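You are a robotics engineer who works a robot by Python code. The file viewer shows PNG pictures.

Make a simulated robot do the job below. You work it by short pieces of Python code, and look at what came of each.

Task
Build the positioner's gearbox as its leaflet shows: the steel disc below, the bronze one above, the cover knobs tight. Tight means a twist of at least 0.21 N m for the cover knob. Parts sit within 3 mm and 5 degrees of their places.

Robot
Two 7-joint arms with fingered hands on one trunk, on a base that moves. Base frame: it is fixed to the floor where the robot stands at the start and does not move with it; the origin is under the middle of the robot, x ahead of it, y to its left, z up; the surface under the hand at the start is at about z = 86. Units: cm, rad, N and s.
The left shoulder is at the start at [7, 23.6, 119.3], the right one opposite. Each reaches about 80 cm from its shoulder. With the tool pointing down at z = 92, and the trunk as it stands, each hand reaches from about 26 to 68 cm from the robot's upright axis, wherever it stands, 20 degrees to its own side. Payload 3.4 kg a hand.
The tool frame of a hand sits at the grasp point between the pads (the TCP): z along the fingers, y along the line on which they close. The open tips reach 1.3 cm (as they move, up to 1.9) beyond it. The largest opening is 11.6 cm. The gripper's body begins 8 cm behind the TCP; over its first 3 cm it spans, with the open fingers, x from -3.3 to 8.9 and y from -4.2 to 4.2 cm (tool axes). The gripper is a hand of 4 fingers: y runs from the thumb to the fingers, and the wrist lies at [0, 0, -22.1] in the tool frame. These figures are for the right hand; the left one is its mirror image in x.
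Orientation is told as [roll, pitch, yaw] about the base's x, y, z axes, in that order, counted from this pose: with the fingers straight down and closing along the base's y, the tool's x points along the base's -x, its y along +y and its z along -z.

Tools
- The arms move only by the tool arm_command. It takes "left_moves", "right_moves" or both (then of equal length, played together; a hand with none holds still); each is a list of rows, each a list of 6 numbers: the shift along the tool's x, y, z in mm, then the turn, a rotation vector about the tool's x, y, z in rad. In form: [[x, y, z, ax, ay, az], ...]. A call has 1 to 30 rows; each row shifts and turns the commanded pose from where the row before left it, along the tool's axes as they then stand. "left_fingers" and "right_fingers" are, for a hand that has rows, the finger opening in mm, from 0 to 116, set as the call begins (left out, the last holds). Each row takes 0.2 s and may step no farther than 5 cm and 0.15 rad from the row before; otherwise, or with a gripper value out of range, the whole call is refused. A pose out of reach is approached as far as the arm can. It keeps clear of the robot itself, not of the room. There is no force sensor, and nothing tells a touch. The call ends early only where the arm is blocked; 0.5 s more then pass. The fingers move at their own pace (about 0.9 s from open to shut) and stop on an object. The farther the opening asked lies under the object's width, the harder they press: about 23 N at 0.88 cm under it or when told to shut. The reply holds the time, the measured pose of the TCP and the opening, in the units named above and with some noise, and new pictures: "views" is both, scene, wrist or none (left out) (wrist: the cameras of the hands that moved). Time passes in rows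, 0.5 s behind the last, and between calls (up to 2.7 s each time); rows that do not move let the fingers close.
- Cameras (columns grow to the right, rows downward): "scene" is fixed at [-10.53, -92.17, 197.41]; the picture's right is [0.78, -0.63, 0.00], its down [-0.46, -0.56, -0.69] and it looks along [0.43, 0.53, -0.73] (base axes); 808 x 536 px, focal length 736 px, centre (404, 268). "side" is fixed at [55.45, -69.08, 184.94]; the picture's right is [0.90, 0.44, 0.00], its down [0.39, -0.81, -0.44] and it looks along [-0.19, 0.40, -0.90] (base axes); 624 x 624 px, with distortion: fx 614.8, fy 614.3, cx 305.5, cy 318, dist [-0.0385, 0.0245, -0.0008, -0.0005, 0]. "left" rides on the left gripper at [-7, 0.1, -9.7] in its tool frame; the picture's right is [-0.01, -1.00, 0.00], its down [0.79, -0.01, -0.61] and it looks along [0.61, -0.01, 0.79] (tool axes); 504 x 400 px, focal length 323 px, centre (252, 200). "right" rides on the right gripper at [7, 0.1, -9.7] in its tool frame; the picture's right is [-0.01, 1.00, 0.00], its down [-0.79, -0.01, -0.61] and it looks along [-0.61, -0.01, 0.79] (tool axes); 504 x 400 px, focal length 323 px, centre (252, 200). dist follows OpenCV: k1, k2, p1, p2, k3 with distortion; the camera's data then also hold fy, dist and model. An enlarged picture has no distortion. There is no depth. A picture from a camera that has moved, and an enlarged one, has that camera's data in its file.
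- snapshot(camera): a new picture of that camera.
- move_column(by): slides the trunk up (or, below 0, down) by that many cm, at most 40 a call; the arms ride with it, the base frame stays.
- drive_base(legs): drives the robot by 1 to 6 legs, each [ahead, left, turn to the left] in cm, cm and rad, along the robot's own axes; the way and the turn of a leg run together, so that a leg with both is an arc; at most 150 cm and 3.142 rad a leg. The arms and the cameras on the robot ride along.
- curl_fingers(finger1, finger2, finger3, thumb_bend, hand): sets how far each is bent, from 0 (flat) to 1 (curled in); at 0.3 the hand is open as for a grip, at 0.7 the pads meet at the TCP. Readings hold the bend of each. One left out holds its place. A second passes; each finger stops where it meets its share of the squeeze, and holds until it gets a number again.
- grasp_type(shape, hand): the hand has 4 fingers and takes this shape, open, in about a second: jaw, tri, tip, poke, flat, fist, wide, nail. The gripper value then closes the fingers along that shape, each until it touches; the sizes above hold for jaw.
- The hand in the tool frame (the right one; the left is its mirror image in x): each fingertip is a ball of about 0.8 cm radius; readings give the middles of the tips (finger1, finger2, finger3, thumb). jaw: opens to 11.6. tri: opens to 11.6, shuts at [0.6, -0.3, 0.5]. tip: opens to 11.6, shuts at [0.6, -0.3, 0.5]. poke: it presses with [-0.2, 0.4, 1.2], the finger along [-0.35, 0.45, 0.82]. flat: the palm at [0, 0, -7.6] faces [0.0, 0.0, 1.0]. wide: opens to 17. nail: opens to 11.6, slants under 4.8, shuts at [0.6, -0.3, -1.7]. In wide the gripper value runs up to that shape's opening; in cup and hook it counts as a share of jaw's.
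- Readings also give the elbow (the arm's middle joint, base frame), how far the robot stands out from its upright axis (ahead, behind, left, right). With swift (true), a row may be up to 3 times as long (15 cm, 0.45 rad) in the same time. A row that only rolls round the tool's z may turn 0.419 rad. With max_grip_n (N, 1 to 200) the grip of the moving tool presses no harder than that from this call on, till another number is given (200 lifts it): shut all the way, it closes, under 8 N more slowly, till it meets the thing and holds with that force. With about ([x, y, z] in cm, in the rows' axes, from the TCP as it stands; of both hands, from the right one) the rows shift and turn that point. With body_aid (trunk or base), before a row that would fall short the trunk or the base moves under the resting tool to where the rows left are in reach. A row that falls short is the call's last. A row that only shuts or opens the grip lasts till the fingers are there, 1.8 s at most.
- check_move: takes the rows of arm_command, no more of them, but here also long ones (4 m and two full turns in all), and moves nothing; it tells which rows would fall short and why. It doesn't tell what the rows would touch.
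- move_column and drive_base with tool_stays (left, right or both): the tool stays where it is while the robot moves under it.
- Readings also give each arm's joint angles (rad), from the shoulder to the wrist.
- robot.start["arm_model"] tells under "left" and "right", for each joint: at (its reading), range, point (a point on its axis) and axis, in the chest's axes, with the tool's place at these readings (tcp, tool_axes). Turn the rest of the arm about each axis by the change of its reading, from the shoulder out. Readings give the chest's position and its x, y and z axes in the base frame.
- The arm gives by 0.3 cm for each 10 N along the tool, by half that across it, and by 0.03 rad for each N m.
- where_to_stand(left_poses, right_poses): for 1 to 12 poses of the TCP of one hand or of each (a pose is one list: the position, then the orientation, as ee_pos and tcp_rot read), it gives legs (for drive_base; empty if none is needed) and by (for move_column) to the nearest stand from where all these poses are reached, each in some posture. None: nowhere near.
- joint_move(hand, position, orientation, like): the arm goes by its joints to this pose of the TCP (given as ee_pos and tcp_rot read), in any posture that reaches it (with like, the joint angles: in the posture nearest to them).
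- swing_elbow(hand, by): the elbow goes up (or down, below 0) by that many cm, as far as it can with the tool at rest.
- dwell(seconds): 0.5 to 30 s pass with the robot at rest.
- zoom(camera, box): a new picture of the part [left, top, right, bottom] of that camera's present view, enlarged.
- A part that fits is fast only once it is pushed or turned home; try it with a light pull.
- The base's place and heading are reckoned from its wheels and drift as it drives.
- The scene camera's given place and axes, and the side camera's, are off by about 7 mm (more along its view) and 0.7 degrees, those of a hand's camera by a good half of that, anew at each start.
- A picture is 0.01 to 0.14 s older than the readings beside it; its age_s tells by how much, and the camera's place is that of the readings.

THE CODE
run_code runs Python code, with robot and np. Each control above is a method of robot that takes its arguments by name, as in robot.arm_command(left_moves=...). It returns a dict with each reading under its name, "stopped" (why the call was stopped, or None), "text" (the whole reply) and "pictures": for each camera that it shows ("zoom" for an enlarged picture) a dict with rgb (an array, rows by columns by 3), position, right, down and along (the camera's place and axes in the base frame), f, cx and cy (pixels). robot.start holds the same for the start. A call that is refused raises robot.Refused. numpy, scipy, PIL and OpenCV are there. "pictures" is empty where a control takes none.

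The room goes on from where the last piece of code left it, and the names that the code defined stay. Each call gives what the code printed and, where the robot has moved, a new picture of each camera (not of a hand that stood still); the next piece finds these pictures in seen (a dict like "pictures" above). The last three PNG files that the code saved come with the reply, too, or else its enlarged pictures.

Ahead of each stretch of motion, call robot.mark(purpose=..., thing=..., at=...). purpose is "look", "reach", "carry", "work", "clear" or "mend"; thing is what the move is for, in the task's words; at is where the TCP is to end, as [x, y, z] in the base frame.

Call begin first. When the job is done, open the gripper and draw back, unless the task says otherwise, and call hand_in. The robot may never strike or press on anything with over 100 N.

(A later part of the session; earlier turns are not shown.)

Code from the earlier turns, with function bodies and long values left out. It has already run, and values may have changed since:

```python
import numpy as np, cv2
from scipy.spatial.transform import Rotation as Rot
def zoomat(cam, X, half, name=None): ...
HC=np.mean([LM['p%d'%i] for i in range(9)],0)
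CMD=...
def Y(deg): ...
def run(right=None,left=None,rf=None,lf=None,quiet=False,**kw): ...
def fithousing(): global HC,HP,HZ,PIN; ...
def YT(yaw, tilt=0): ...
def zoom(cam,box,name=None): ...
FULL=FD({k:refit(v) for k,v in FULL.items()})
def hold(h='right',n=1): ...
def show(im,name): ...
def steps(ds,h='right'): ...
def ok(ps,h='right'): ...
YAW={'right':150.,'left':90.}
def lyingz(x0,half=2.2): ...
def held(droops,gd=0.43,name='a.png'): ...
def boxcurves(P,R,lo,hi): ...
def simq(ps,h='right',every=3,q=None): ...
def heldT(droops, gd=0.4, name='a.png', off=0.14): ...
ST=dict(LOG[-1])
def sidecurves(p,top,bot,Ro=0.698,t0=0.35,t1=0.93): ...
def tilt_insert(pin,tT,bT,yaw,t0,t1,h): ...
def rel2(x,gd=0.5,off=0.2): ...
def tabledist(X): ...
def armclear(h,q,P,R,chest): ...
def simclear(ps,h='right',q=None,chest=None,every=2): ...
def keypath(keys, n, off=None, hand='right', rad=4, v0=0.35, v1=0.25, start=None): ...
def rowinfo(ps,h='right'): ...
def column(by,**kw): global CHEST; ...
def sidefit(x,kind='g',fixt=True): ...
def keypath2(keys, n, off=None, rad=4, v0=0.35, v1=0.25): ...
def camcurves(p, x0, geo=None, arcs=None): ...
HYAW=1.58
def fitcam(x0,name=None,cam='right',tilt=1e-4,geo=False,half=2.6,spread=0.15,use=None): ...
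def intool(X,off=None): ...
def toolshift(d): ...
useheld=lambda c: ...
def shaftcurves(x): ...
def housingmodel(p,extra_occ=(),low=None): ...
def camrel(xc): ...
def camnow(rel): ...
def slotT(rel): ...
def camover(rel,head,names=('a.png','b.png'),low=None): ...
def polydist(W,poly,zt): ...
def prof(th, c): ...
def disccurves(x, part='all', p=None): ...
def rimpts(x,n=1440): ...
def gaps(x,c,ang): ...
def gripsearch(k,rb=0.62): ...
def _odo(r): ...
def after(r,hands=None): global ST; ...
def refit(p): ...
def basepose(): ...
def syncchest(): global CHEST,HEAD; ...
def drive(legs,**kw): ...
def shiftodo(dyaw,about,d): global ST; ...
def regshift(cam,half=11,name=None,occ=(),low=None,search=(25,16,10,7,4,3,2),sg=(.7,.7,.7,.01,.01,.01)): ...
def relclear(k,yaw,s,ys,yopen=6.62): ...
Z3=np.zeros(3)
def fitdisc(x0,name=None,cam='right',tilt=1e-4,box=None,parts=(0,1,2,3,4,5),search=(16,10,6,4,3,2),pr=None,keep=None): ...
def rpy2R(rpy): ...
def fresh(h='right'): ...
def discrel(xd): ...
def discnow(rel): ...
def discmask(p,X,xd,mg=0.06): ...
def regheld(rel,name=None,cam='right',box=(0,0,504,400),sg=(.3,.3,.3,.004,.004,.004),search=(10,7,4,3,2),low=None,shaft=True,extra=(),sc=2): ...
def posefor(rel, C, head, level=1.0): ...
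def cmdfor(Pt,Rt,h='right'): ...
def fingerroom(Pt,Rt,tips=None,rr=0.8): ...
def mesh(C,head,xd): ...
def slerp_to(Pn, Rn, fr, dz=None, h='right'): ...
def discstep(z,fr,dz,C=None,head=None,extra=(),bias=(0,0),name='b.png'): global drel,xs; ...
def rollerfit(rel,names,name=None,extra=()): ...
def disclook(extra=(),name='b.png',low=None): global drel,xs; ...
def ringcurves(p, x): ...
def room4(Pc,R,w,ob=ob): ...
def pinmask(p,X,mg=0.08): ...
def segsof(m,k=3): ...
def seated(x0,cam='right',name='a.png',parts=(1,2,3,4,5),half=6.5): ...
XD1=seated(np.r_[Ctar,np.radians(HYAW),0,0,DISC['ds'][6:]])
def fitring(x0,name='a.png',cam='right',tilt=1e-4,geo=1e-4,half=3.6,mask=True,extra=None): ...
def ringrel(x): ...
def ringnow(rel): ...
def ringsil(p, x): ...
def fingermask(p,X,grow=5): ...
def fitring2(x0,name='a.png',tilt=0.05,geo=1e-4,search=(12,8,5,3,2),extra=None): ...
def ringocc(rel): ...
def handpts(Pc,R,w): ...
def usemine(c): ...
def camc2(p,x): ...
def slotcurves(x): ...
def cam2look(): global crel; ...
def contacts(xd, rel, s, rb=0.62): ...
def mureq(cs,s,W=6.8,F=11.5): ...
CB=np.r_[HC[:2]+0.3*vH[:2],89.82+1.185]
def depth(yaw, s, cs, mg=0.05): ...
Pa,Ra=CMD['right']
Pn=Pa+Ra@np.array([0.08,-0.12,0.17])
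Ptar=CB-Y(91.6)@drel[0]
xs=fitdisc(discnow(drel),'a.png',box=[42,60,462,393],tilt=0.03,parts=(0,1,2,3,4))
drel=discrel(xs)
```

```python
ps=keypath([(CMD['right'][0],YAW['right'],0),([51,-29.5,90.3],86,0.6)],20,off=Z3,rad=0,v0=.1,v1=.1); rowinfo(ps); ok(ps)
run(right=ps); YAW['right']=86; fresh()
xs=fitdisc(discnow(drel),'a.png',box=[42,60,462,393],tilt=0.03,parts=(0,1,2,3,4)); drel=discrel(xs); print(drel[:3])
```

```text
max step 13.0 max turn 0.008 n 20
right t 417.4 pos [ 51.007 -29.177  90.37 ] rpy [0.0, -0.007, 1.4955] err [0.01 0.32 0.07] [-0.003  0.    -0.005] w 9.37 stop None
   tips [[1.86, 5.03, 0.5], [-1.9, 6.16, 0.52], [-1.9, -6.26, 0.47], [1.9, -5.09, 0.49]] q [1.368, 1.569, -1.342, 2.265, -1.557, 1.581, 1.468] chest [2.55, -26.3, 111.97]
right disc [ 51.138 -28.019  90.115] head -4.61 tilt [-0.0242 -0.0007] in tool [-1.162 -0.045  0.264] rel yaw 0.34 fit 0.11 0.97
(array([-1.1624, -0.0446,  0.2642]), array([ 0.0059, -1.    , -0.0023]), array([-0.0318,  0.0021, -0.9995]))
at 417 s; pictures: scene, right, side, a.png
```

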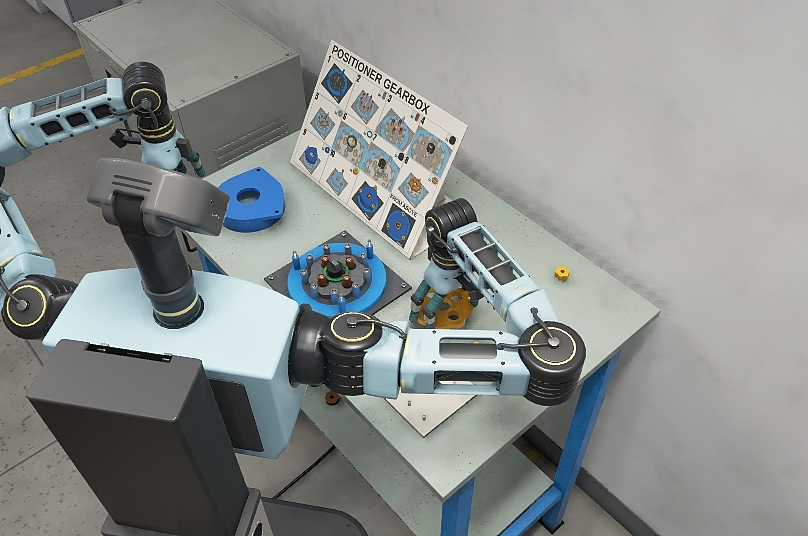

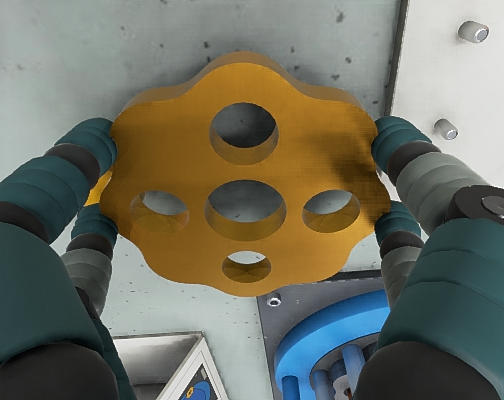

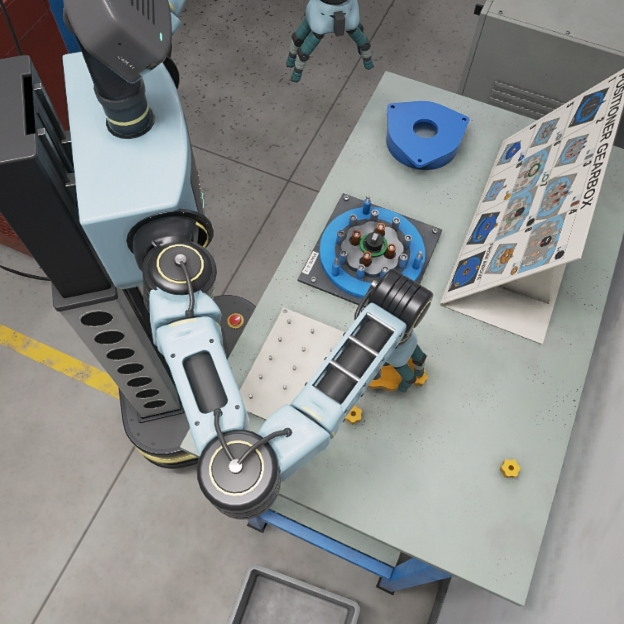

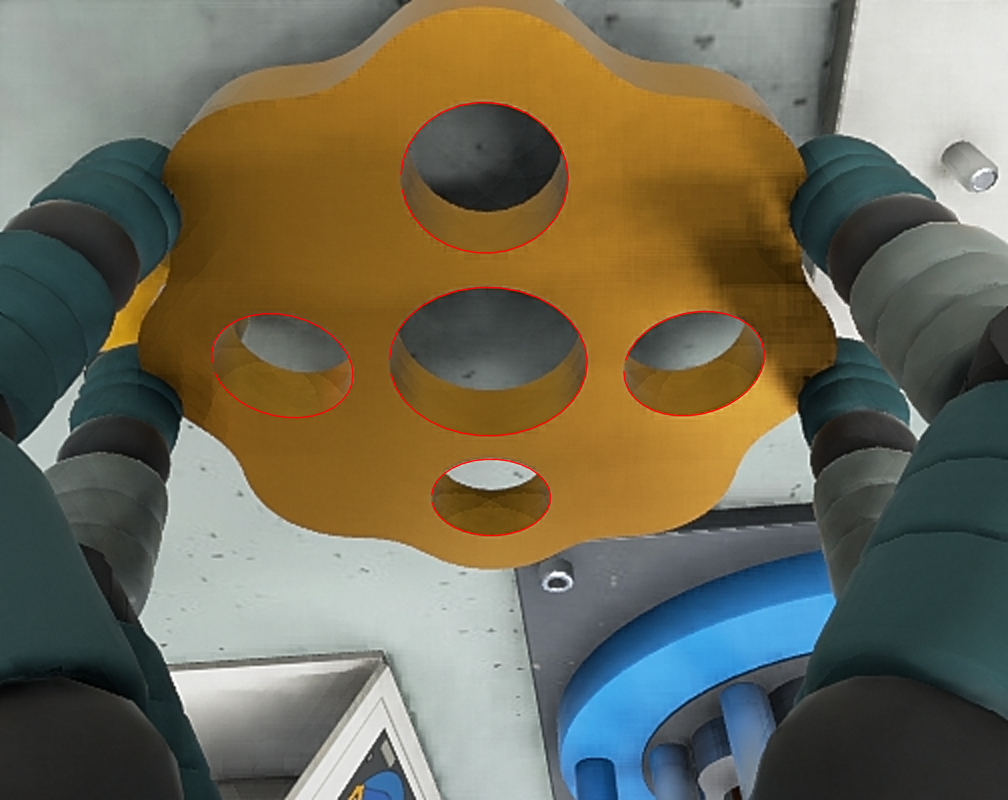

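```python
yawh=90+0.34+HYAW+0.15; tl=2.3; Rh=YT(yawh,tl); print(Rh@drel[2])
Pe=np.r_[CB[:2],93.3+1.185]-Rh@(drel[0]+[0,0,0.05])-np.array([0.05,0.3,0.05]); print(Pe)
ps=keypath([(CMD['right'][0],86,0.6),([48.6,-24.6,94.3],88,1.8),([46.5,-20.5,94.9],89,tl),(Pe,yawh,tl)],26,off=Z3,rad=2.5,v0=.1,v1=.1); rowinfo(ps); ok(ps)
for P_,R_ in ps[::2]:
    c=P_+R_@drel[0]; print((c-[0,0,1.185]).round(1),round(np.linalg.norm(c[:2]-HC[:2]),1),min(f[0] for f in fingerroom(P_,R_)))
run(right=ps); YAW['right']=yawh
Ctar=CB.copy()
def disclook(extra=(),name='b.png',low=89.3,shaft=False):
    global drel,xs
    fresh(); xs=fitdisc(discnow(drel),None,box=[42,60,462,393],tilt=0.03,parts=(0,1,2,3,4)); drel=discrel(xs); print(drel[:3])
    xd=regheld(drel,name,box='multi',extra=[XD1],low=low,shaft=shaft,sg=(.3,.3,.3,.002,.002,.003)); print(' off',(xd[:2]-Ctar[:2]).round(3),'bottom',round(xd[2]-xd[10],3)); return xd
xd=disclook()
```

```text
[-0.0018 -0.0084  1.    ]
[40.6247 -9.4858 94.7023]
max step 12.0 max turn 0.007 n 26
[ 51.  -28.2  89. ] 22.4 (11.63, 'p7')
[ 50.7 -27.4  89.6] 21.6 (10.86, 'p7')
[ 50.  -26.1  90.7] 20.1 (9.49, 'p7')
[ 49.2 -24.4  92. ] 18.2 (7.9, 'p7')
[ 48.3 -22.6  92.9] 16.2 (6.33, 'p7')
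[ 47.2 -20.6  93.3] 13.9 (4.73, 'p7')
[ 46.2 -18.6  93.4] 11.6 (3.05, 's2')
[ 45.1 -16.5  93.4] 9.3 (1.7, 's2')
[ 44.  -14.5  93.4] 7.0 (1.75, 's2')
[ 42.9 -12.5  93.4] 4.7 (0.89, 's2')
[ 41.8 -10.6  93.3] 2.6 (1.46, 's2')
[41.1 -9.3 93.3] 1.0 (1.42, 's0')
[40.7 -8.5 93.3] 0.2 (1.77, 's0')
right t 424.2 pos [40.497 -9.19  94.71 ] rpy [-0.003, -0.04, 1.6025] err [-0.13  0.3   0.01] [-0.    -0.003 -0.005] w 9.39 stop None
   tips [[1.86, 5.03, 0.5], [-1.9, 6.16, 0.52], [-1.9, -6.26, 0.47], [1.74, -4.99, 0.45]] q [1.539, 0.761, -1.384, 2.059, -1.532, 1.691, 1.967] chest [2.74, -26.06, 112.18]
right disc [40.501 -7.999 94.45 ] head 1.63 tilt [ 0.0027 -0.0053] in tool [-1.179 -0.04   0.308] rel yaw 0.18 fit 0.07 1.0
(array([-1.1792, -0.0403,  0.3076]), array([ 0.003 , -1.    , -0.0028]), array([-0.0371,  0.0027, -0.9993]))
reg [-0.023 -0.019 -0.002  0.004 -0.001  0.003] n 297 med 0.72 tcp shift [ 0.036 -0.049 -0.037] {'fl': (64, 0.2), 'p0': (1, 0.2), 'p1': (8, 2.2), 'p4': (8, 0.9), 'p6': (64, 1.7), 'p7': (45, 0.6), 'p8': (58, 2.2), 'q1': (34, 1.3), 's0': (1, 0.5), 's1': (14, 0.6)}
 disc now [40.539 -8.049 94.408] head 1.47 tilt [-0.0008 -0.0045]
 off [-0.138 -0.038] bottom 93.224
at 424 s; pictures: scene, right, side, b.png
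```

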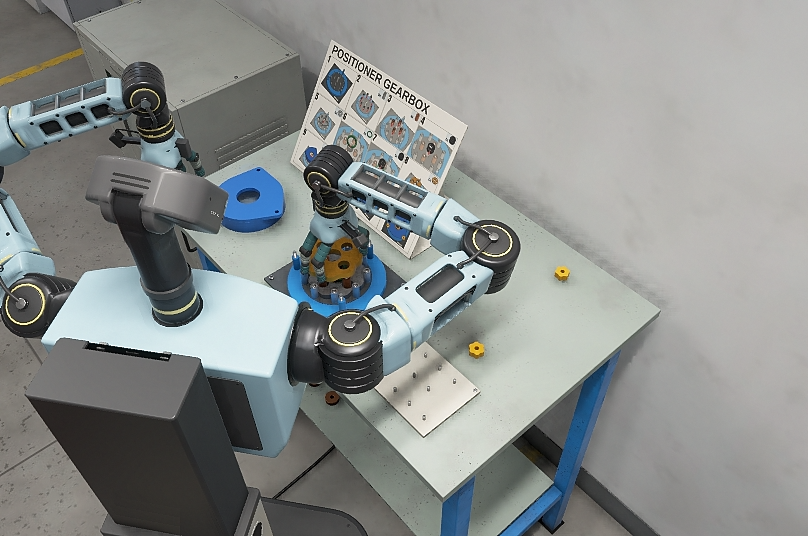

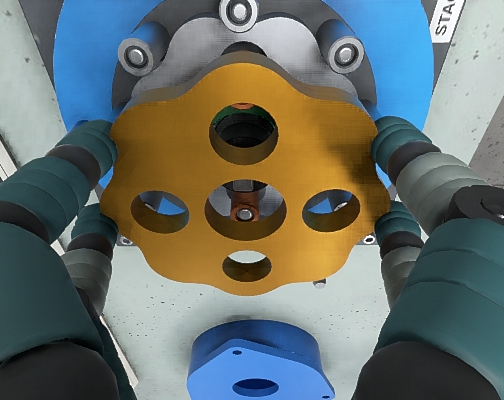

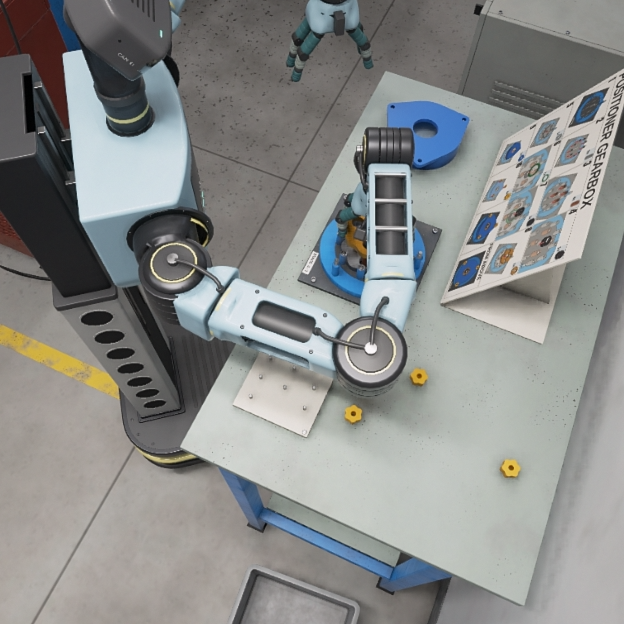

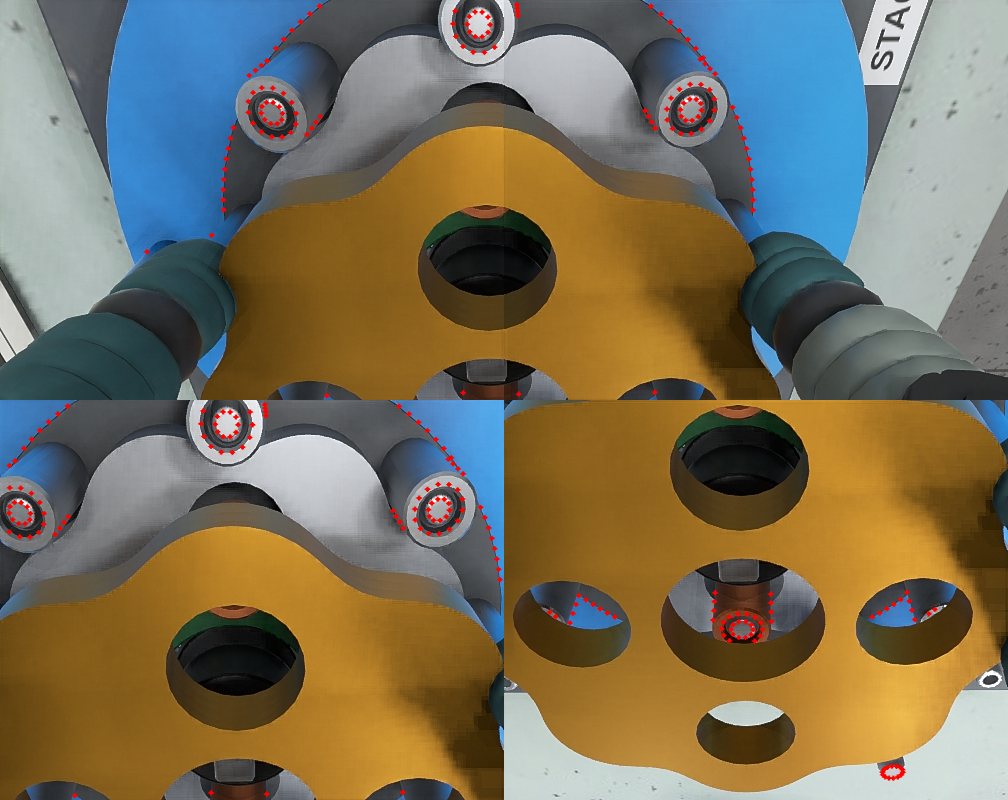

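```python
print(mesh(Ctar,HYAW,xs)); Pt,Rt=posefor(drel,Ctar,HYAW); print(fingerroom(Pt,Rt))
xd=discstep(HZ+1.185+0.18,[.3,.7,1,1,1,1],[.08,.25,.5,.75,.92,1],bias=(0,-0.04))
```

```text
([0.062, 0.062, 0.056, 0.056, 0.062, 0.062, 0.065, 0.064, 0.065], [0.05, 0.044, 0.05, 0.057])
[[(0.42, 'p5'), (0.77, 'p6')], [(0.59, 'p5'), (0.75, 'p4')], [(0.62, 'p0'), (0.72, 'p1')], [(0.35, 'p0'), (0.85, 'p8')]]
move [ 0.141 -0.002 -1.959]
right t 426.0 pos [40.747 -9.381 92.67 ] rpy [-0.003, -0.04, 1.6005] err [-0.02  0.11 -0.07] [-0.001 -0.007 -0.008] w 9.4 stop None
   tips [[1.86, 5.03, 0.5], [-1.9, 6.16, 0.52], [-1.9, -6.26, 0.47], [1.74, -4.99, 0.45]] q [1.504, 0.773, -1.41, 2.066, -1.578, 1.658, 1.958] chest [2.73, -26.06, 112.18]
right disc [40.754 -8.187 92.404] head 1.52 tilt [ 0.0017 -0.0056] in tool [-1.182 -0.042  0.313] rel yaw 0.18 fit 0.09 0.99
(array([-1.1815, -0.0419,  0.3127]), array([ 0.003 , -1.    , -0.0028]), array([-0.0378,  0.0026, -0.9993]))
reg [ 0.021  0.157  0.084  0.009 -0.001  0.001] n 320 med 0.99 tcp shift [-0.012  0.091 -0.03 ] {'fl': (48, 0.3), 'p1': (1, 2.5), 'p4': (5, 1.4), 'p6': (61, 1.4), 'p7': (61, 0.8), 'p8': (46, 2.2), 'q0': (14, 2.0), 'q2': (24, 0.8), 'q3': (55, 1.9), 's1': (5, 0.6)}
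 disc now [40.744 -8.099 92.363] head 1.43 tilt [-0.0073 -0.0056]
 off [ 0.067 -0.088] bottom 91.179
at 426 s; pictures: scene, right, side, b.png
```

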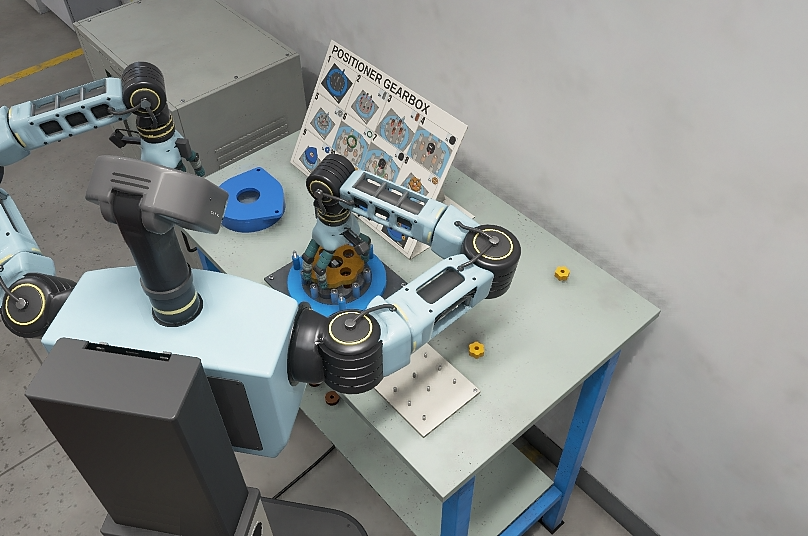

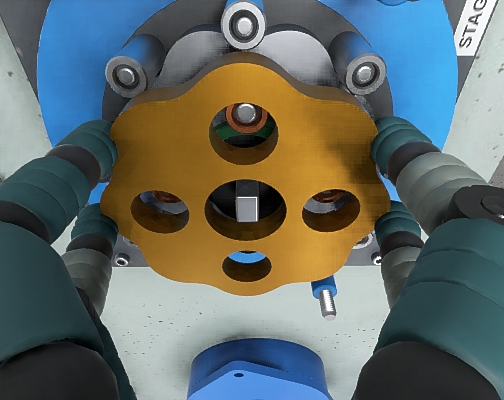

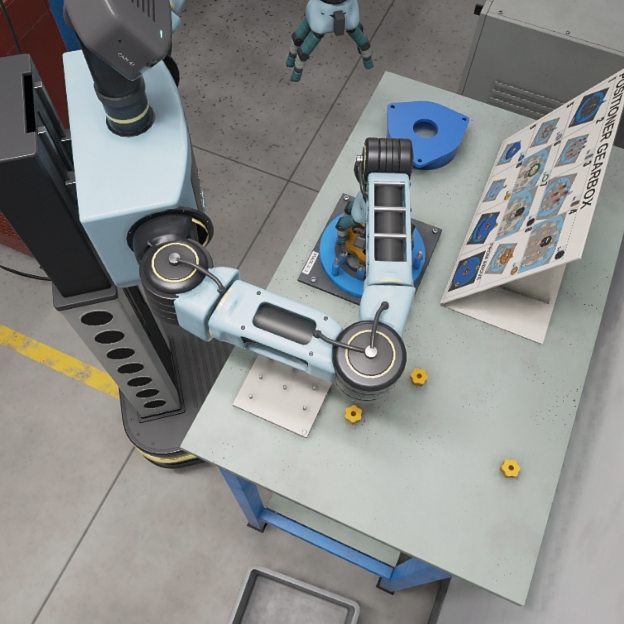

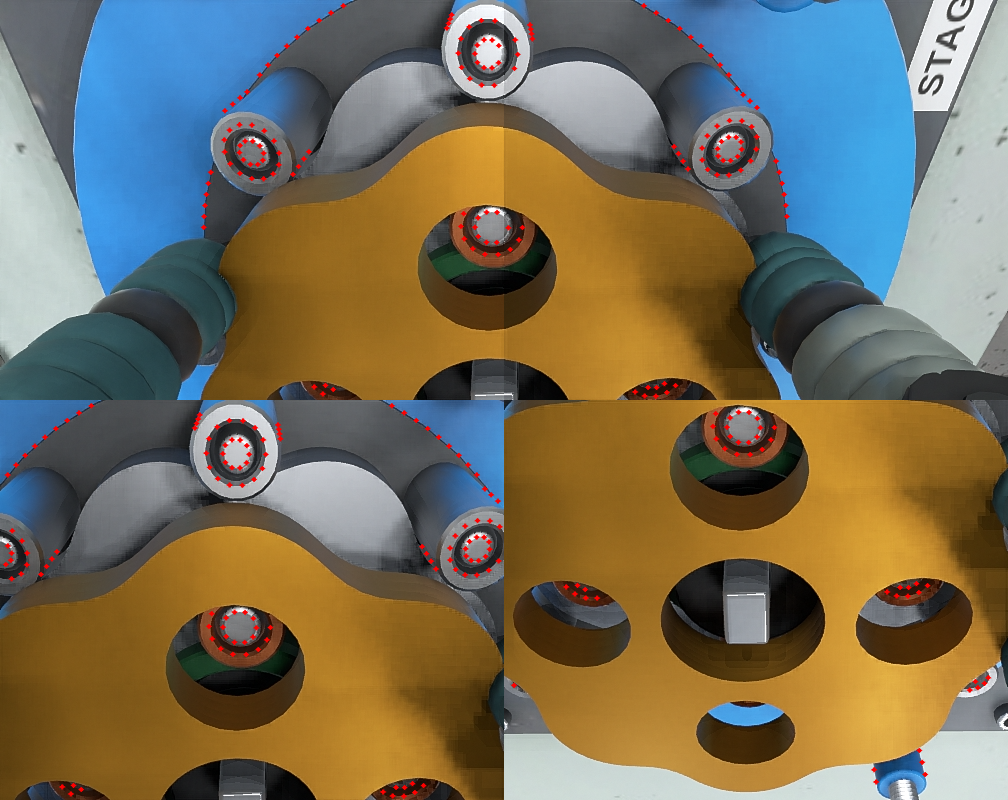

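```python
Pa,Ra=CMD['right']; Pn=Pa+np.array([-0.06,0.06,-0.6])
run(right=slerp_to(Pn,Y(0.15)@np.diag([-1,1,-1.])@Ra,[1,1,1,1,1],[0.0,.15,.4,.7,1])); xd=disclook()
```

```text
right t 427.7 pos [40.647 -9.13  92.54 ] rpy [0.011, -0.039, 1.6095] err [-0.06  0.3   0.4 ] [-0.002  0.006 -0.001] w 9.4 stop None
   tips [[1.86, 5.03, 0.5], [-1.9, 6.16, 0.52], [-1.9, -6.26, 0.47], [1.74, -4.99, 0.45]] q [1.496, 0.771, -1.408, 2.056, -1.574, 1.651, 1.941] chest [2.44, -26.19, 112.17]
right disc [40.635 -7.939 92.305] head 2.09 tilt [-0.0058  0.0097] in tool [-1.181 -0.037  0.281] rel yaw 0.17 fit 0.09 0.99
(array([-1.1808, -0.037 ,  0.2815]), array([ 0.003 , -1.    , -0.0005]), array([-0.0448,  0.0003, -0.999 ]))
reg [ 0.036  0.014  0.012  0.008 -0.003  0.002] n 303 med 0.97 tcp shift [-0.003 -0.061 -0.062] {'fl': (44, 0.3), 'p1': (5, 1.3), 'p4': (4, 1.3), 'p6': (61, 2.1), 'p7': (62, 0.6), 'p8': (40, 2.2), 'q0': (20, 0.8), 'q1': (2, 2.4), 'q2': (17, 0.7), 'q3': (44, 1.9), 's1': (4, 0.5)}
 disc now [40.636 -8.002 92.233] head 1.92 tilt [-0.0142  0.0083]
 off [-0.041  0.009] bottom 91.049
at 428 s; pictures: scene, side, b.png
```

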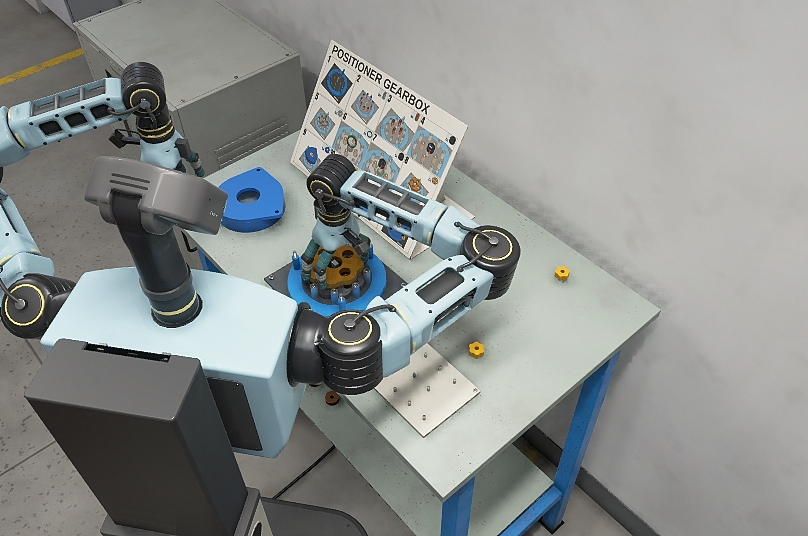

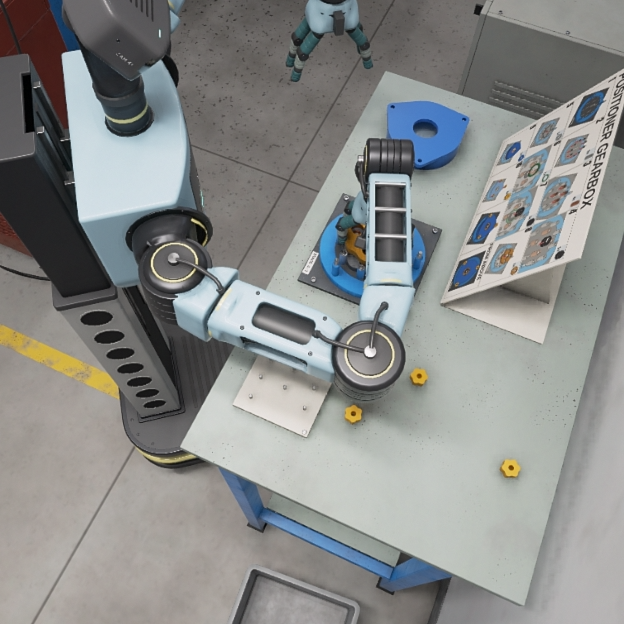

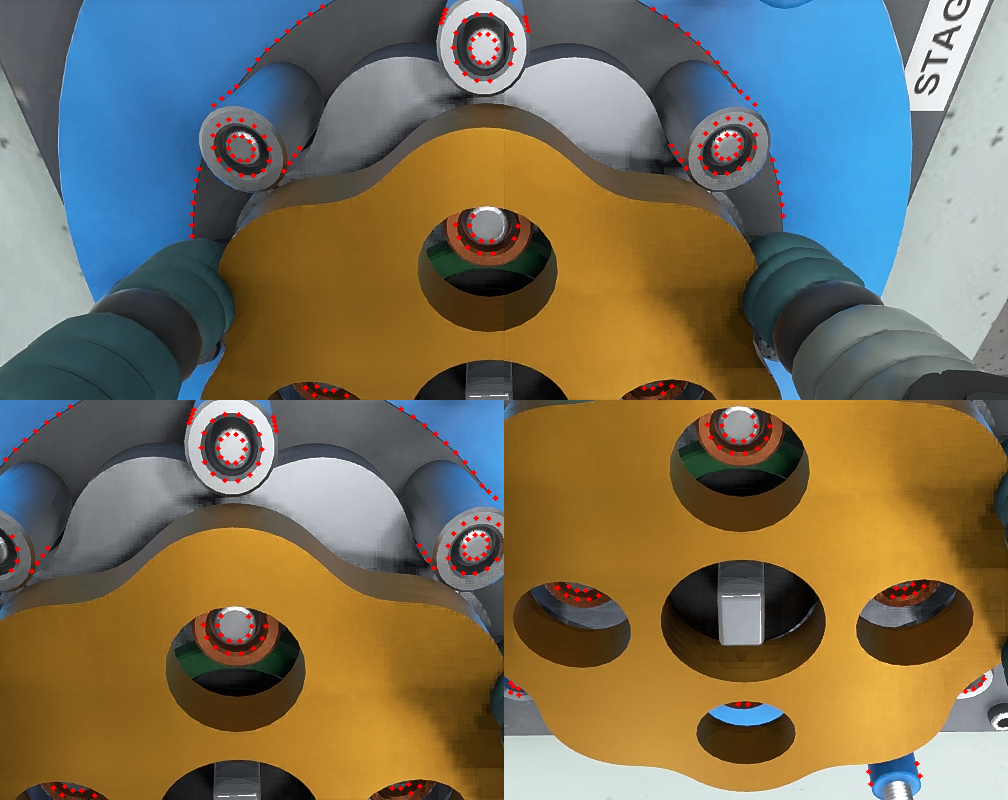

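```python
robot.mark(purpose='work',thing='bronze disc',at=[float(v) for v in CMD['right'][0]+[0,-0.1,-0.8]])
run(right=steps([[0.01,-0.04,0.2],[0.03,-0.10,0.24],[0.03,-0.12,0.15]])); xd=disclook()
```

```text
right t 428.9 pos [40.637 -9.24  92.51 ] rpy [0.01, -0.04, 1.6085] err [-0.1   0.31  0.22] [-0.001  0.006 -0.002] w 9.39 stop None
   tips [[1.86, 5.03, 0.5], [-1.9, 6.16, 0.52], [-1.9, -6.26, 0.47], [1.74, -4.99, 0.45]] q [1.496, 0.777, -1.408, 2.063, -1.573, 1.651, 1.944] chest [2.52, -26.16, 112.18]
right disc [40.634 -8.04  92.269] head 1.99 tilt [-0.0048  0.01  ] in tool [-1.189 -0.045  0.288] rel yaw 0.19 fit 0.1 0.99
(array([-1.1888, -0.0449,  0.2883]), array([ 0.0033, -1.    ,  0.0001]), array([-0.0443, -0.0003, -0.999 ]))
reg [ 0.039  0.067  0.004  0.01  -0.002  0.002] n 320 med 0.85 tcp shift [-0.012 -0.036 -0.03 ] {'fl': (47, 0.3), 'p1': (6, 0.7), 'p4': (4, 1.1), 'p6': (62, 1.6), 'p7': (62, 0.7), 'p8': (40, 2.1), 'q0': (16, 0.1), 'q1': (2, 4.1), 'q2': (20, 0.5), 'q3': (55, 1.9), 's1': (5, 0.8), 's2': (1, 0.7)}
 disc now [40.625 -8.078 92.228] head 1.82 tilt [-0.0144  0.0092]
 off [-0.052 -0.067] bottom 91.044
at 429 s; pictures: scene, side, b.png
```

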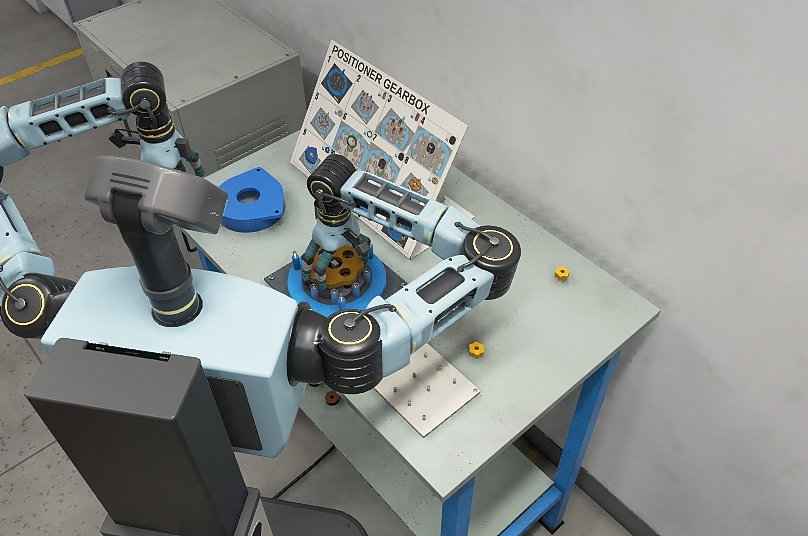

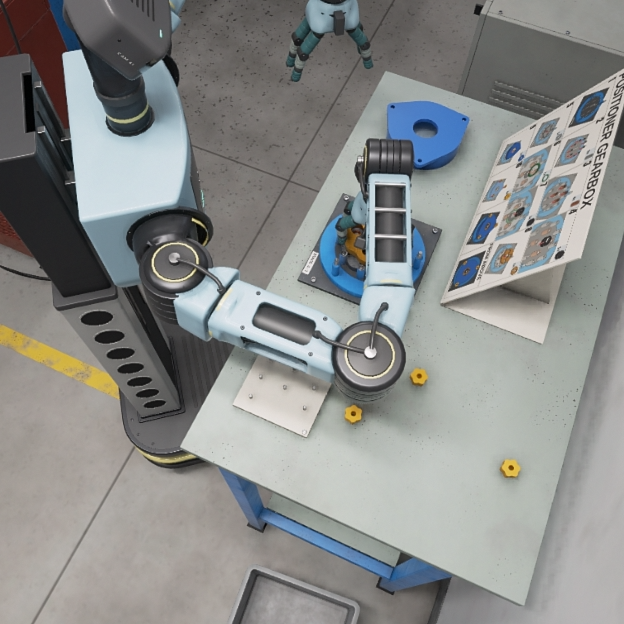

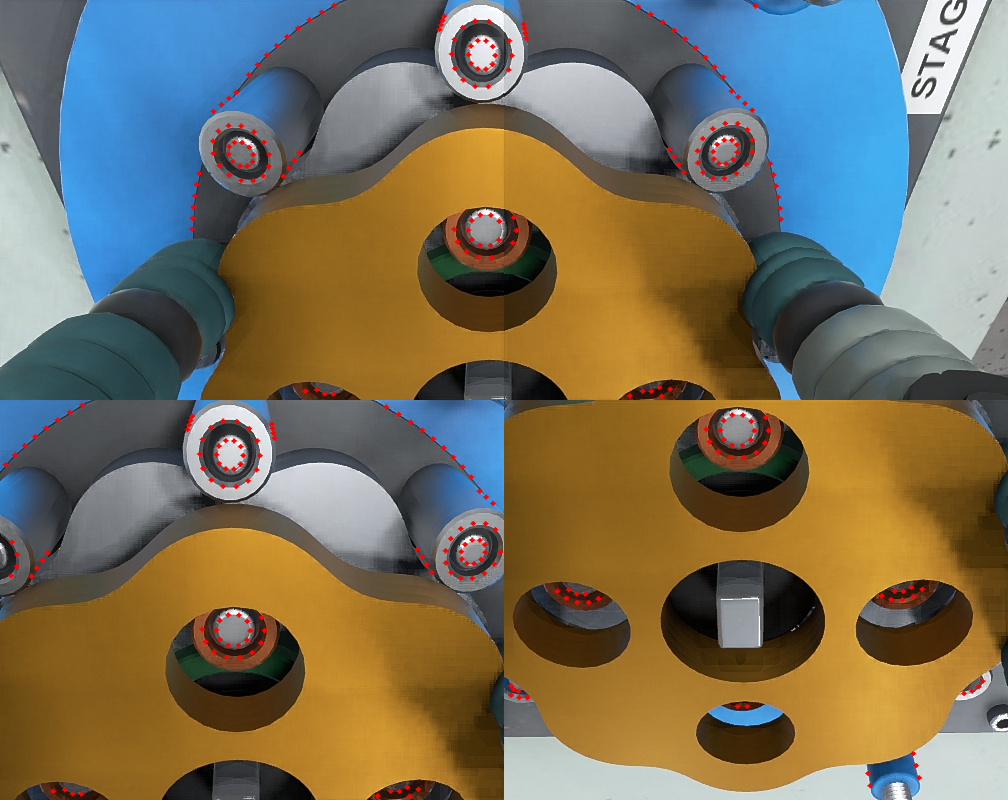

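```python
def bright(p,g=0.55): return np.clip((p['rgb']/255.)**g*255,0,255).astype(np.uint8)
def gaplook():
    ims=[bright(zoomat('right',np.r_[PIN[n][:2]+(HC[:2]-PIN[n][:2])*0.1,HZ],1.1)) for n in('p8','p7','p6')]
    show(np.hstack(ims),'a.png')
    p=zoom('right',[203,170,287,236.7]); show(cv2.resize(bright(p,0.35),None,fx=2,fy=2,interpolation=cv2.INTER_CUBIC),'b.png')
    FULL.pop('left',None); fresh('left'); p=zoomat('left',np.r_[HC[:2],91.5],5.5); show(cv2.resize(bright(p,0.7),None,fx=2,fy=2,interpolation=cv2.INTER_CUBIC),'c.png')
gaplook()
```

```text
at 429 s; pictures: a.png, b.png, c.png
```

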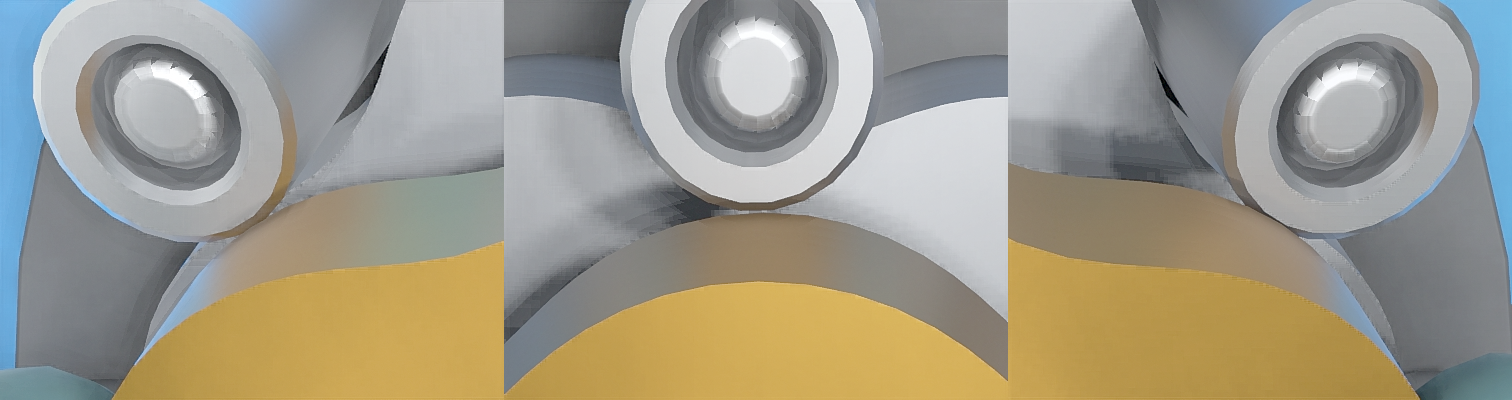

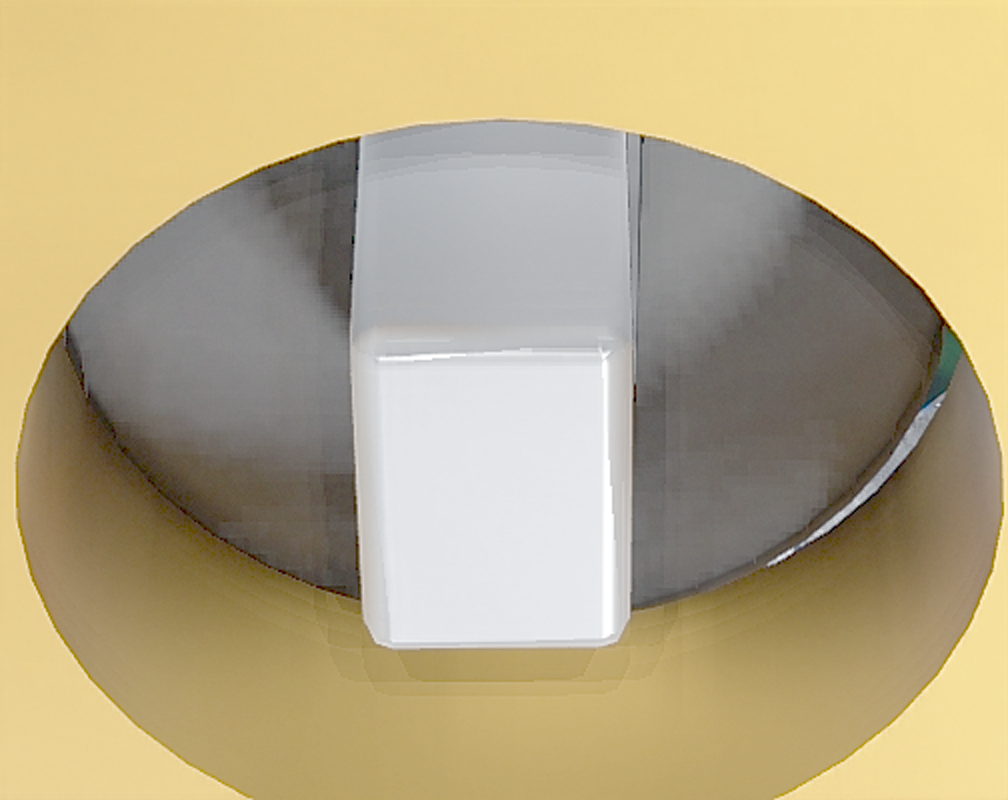

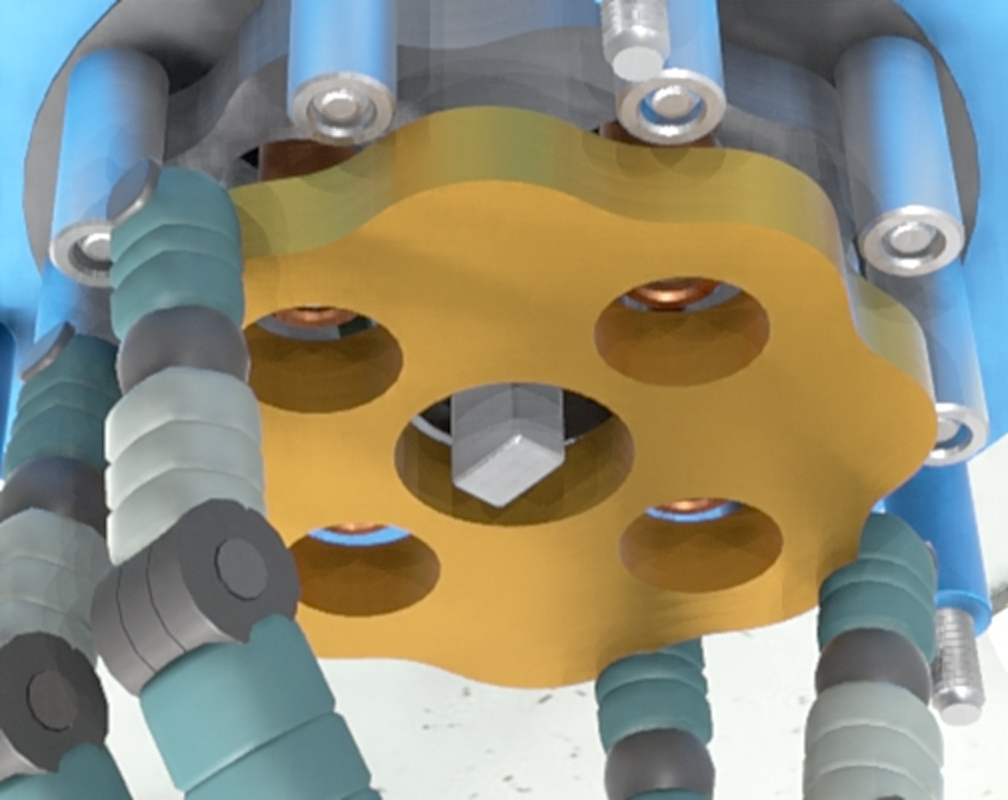

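```python
Pa,Ra=CMD['right']; Rn=Rot.from_euler('z',-0.2,degrees=True).as_matrix()@Ra
run(right=[(Pa+np.array(d),Rn) for d in([0.05,0.02,0.06],[0.10,0.04,0.06],[0.10,0.04,-0.05])]); xd=disclook(); gaplook()
```

```text
right t 430.2 pos [40.657 -9.24  92.51 ] rpy [0.01, -0.041, 1.6075] err [-0.18  0.27  0.27] [-0.     0.006 -0.   ] w 9.39 stop None
   tips [[1.86, 5.03, 0.5], [-1.9, 6.16, 0.52], [-1.9, -6.26, 0.47], [1.74, -4.99, 0.45]] q [1.496, 0.775, -1.408, 2.061, -1.573, 1.653, 1.943] chest [2.5, -26.18, 112.18]
right disc [40.651 -8.044 92.269] head 1.96 tilt [-0.0043  0.0102] in tool [-1.184 -0.041  0.289] rel yaw 0.18 fit 0.1 0.99
(array([-1.1842, -0.0406,  0.2888]), array([ 0.0032, -1.    ,  0.0003]), array([-0.0444, -0.0004, -0.999 ]))
reg [ 0.024  0.07   0.001  0.01  -0.002  0.001] n 317 med 0.83 tcp shift [-0.006 -0.038 -0.029] {'fl': (47, 0.3), 'p1': (6, 0.9), 'p4': (4, 1.3), 'p6': (61, 1.6), 'p7': (62, 0.6), 'p8': (40, 2.2), 'q0': (16, 0.2), 'q1': (2, 4.1), 'q2': (20, 0.6), 'q3': (53, 1.6), 's1': (5, 0.9), 's2': (1, 0.6)}
 disc now [40.647 -8.085 92.228] head 1.84 tilt [-0.0142  0.0097]
 off [-0.03  -0.074] bottom 91.044
at 430 s; pictures: scene, side, a.png, b.png, c.png
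```

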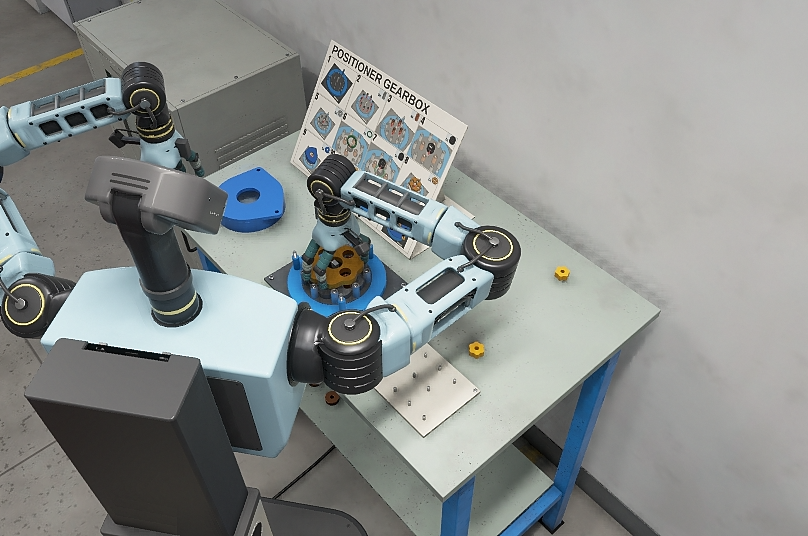

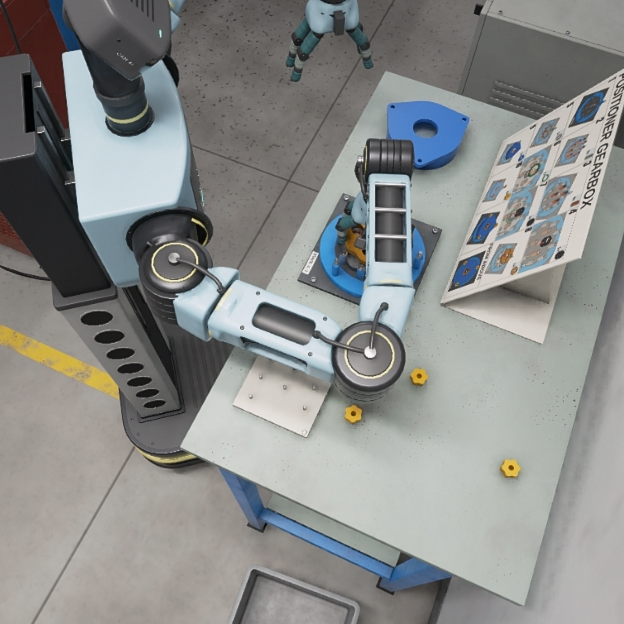

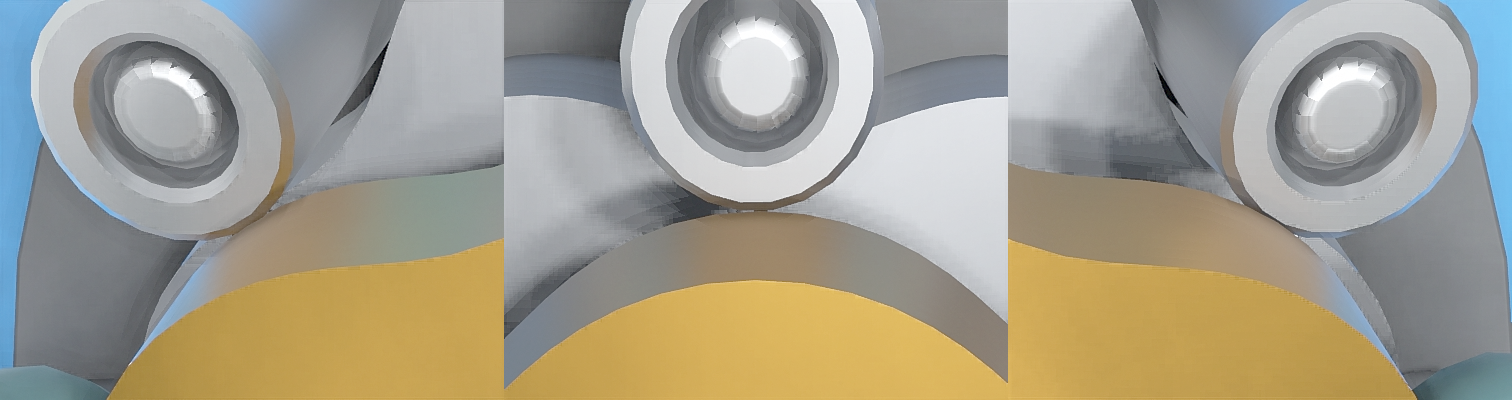

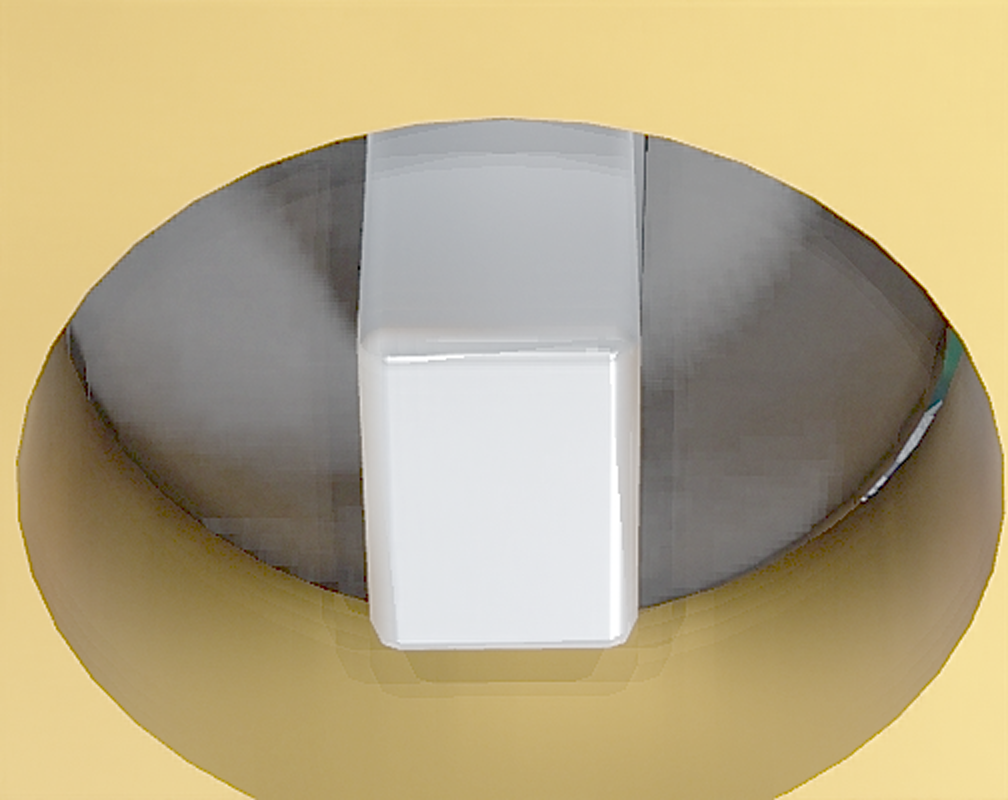

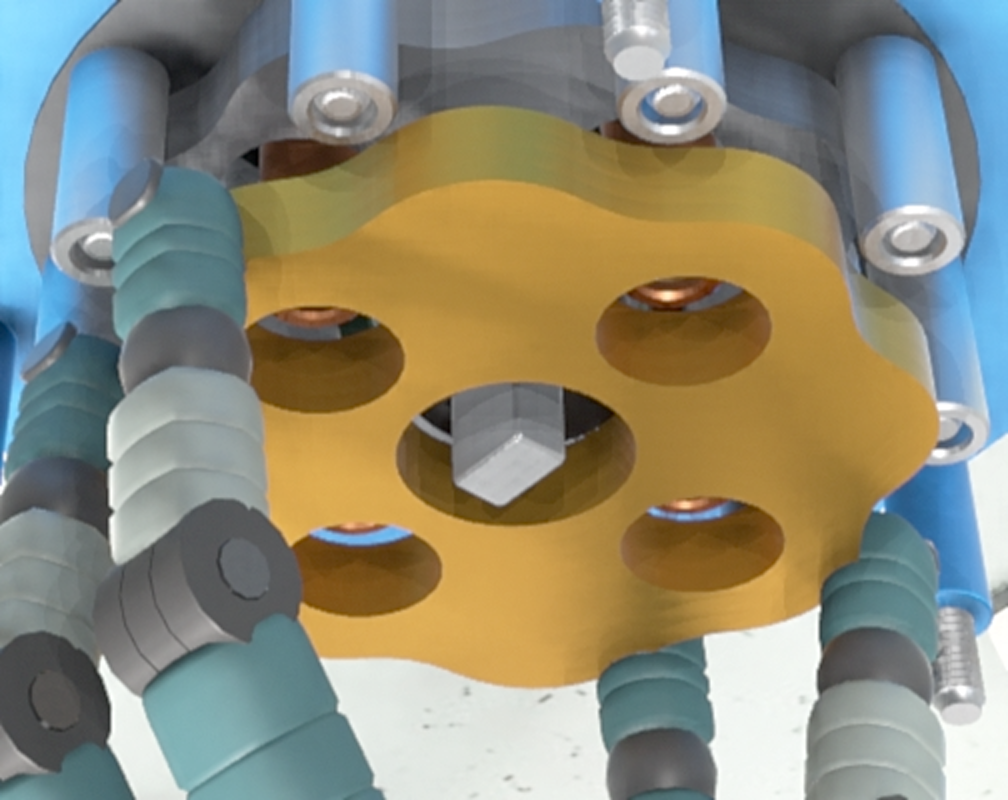

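```python
Pa,Ra=CMD['right']; Cc=Pa+Ra@drel[0]; ps=[]
for f_ in(.25,.5,.75,1):
    D=Rot.from_euler('z',-0.5*f_,degrees=True).as_matrix(); Rn=D@Ra; ps.append((Cc+np.array([0.05,0.15,0.0])*f_-Rn@drel[0],Rn))
run(right=ps); xd=disclook(); gaplook()
```

```text
right t 431.6 pos [40.738 -9.011 92.24 ] rpy [0.002, -0.036, 1.6025] err [-0.14  0.35 -0.  ] [-0.005 -0.003  0.003] w 9.39 stop None
   tips [[1.86, 5.03, 0.5], [-1.9, 6.16, 0.52], [-1.9, -6.26, 0.47], [1.74, -4.99, 0.45]] q [1.496, 0.766, -1.415, 2.054, -1.585, 1.653, 1.951] chest [2.52, -26.19, 112.16]
right disc [40.718 -7.822 91.966] head 1.67 tilt [-0.0038  0.0013] in tool [-1.179 -0.018  0.316] rel yaw 0.12 fit 0.09 0.98
(array([-1.1786, -0.0181,  0.3161]), array([ 0.0021, -1.    , -0.0006]), array([-0.0397,  0.0005, -0.9992]))
reg [-0.015  0.021 -0.024  0.01  -0.001  0.004] n 337 med 1.07 tcp shift [ 0.033 -0.095 -0.044] {'fl': (43, 0.3), 'p1': (9, 1.2), 'p2': (1, 0.3), 'p3': (2, 1.4), 'p4': (15, 1.5), 'p6': (53, 2.2), 'p7': (61, 0.6), 'p8': (40, 2.1), 'q0': (21, 1.5), 'q1': (6, 0.4), 'q2': (25, 0.8), 'q3': (55, 2.2), 's1': (6, 0.9)}
 disc now [40.756 -7.92  91.91 ] head 1.45 tilt [-0.0141  0.0024]
 off [0.079 0.091] bottom 90.726
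at 432 s; pictures: scene, side, a.png, b.png, c.png
```

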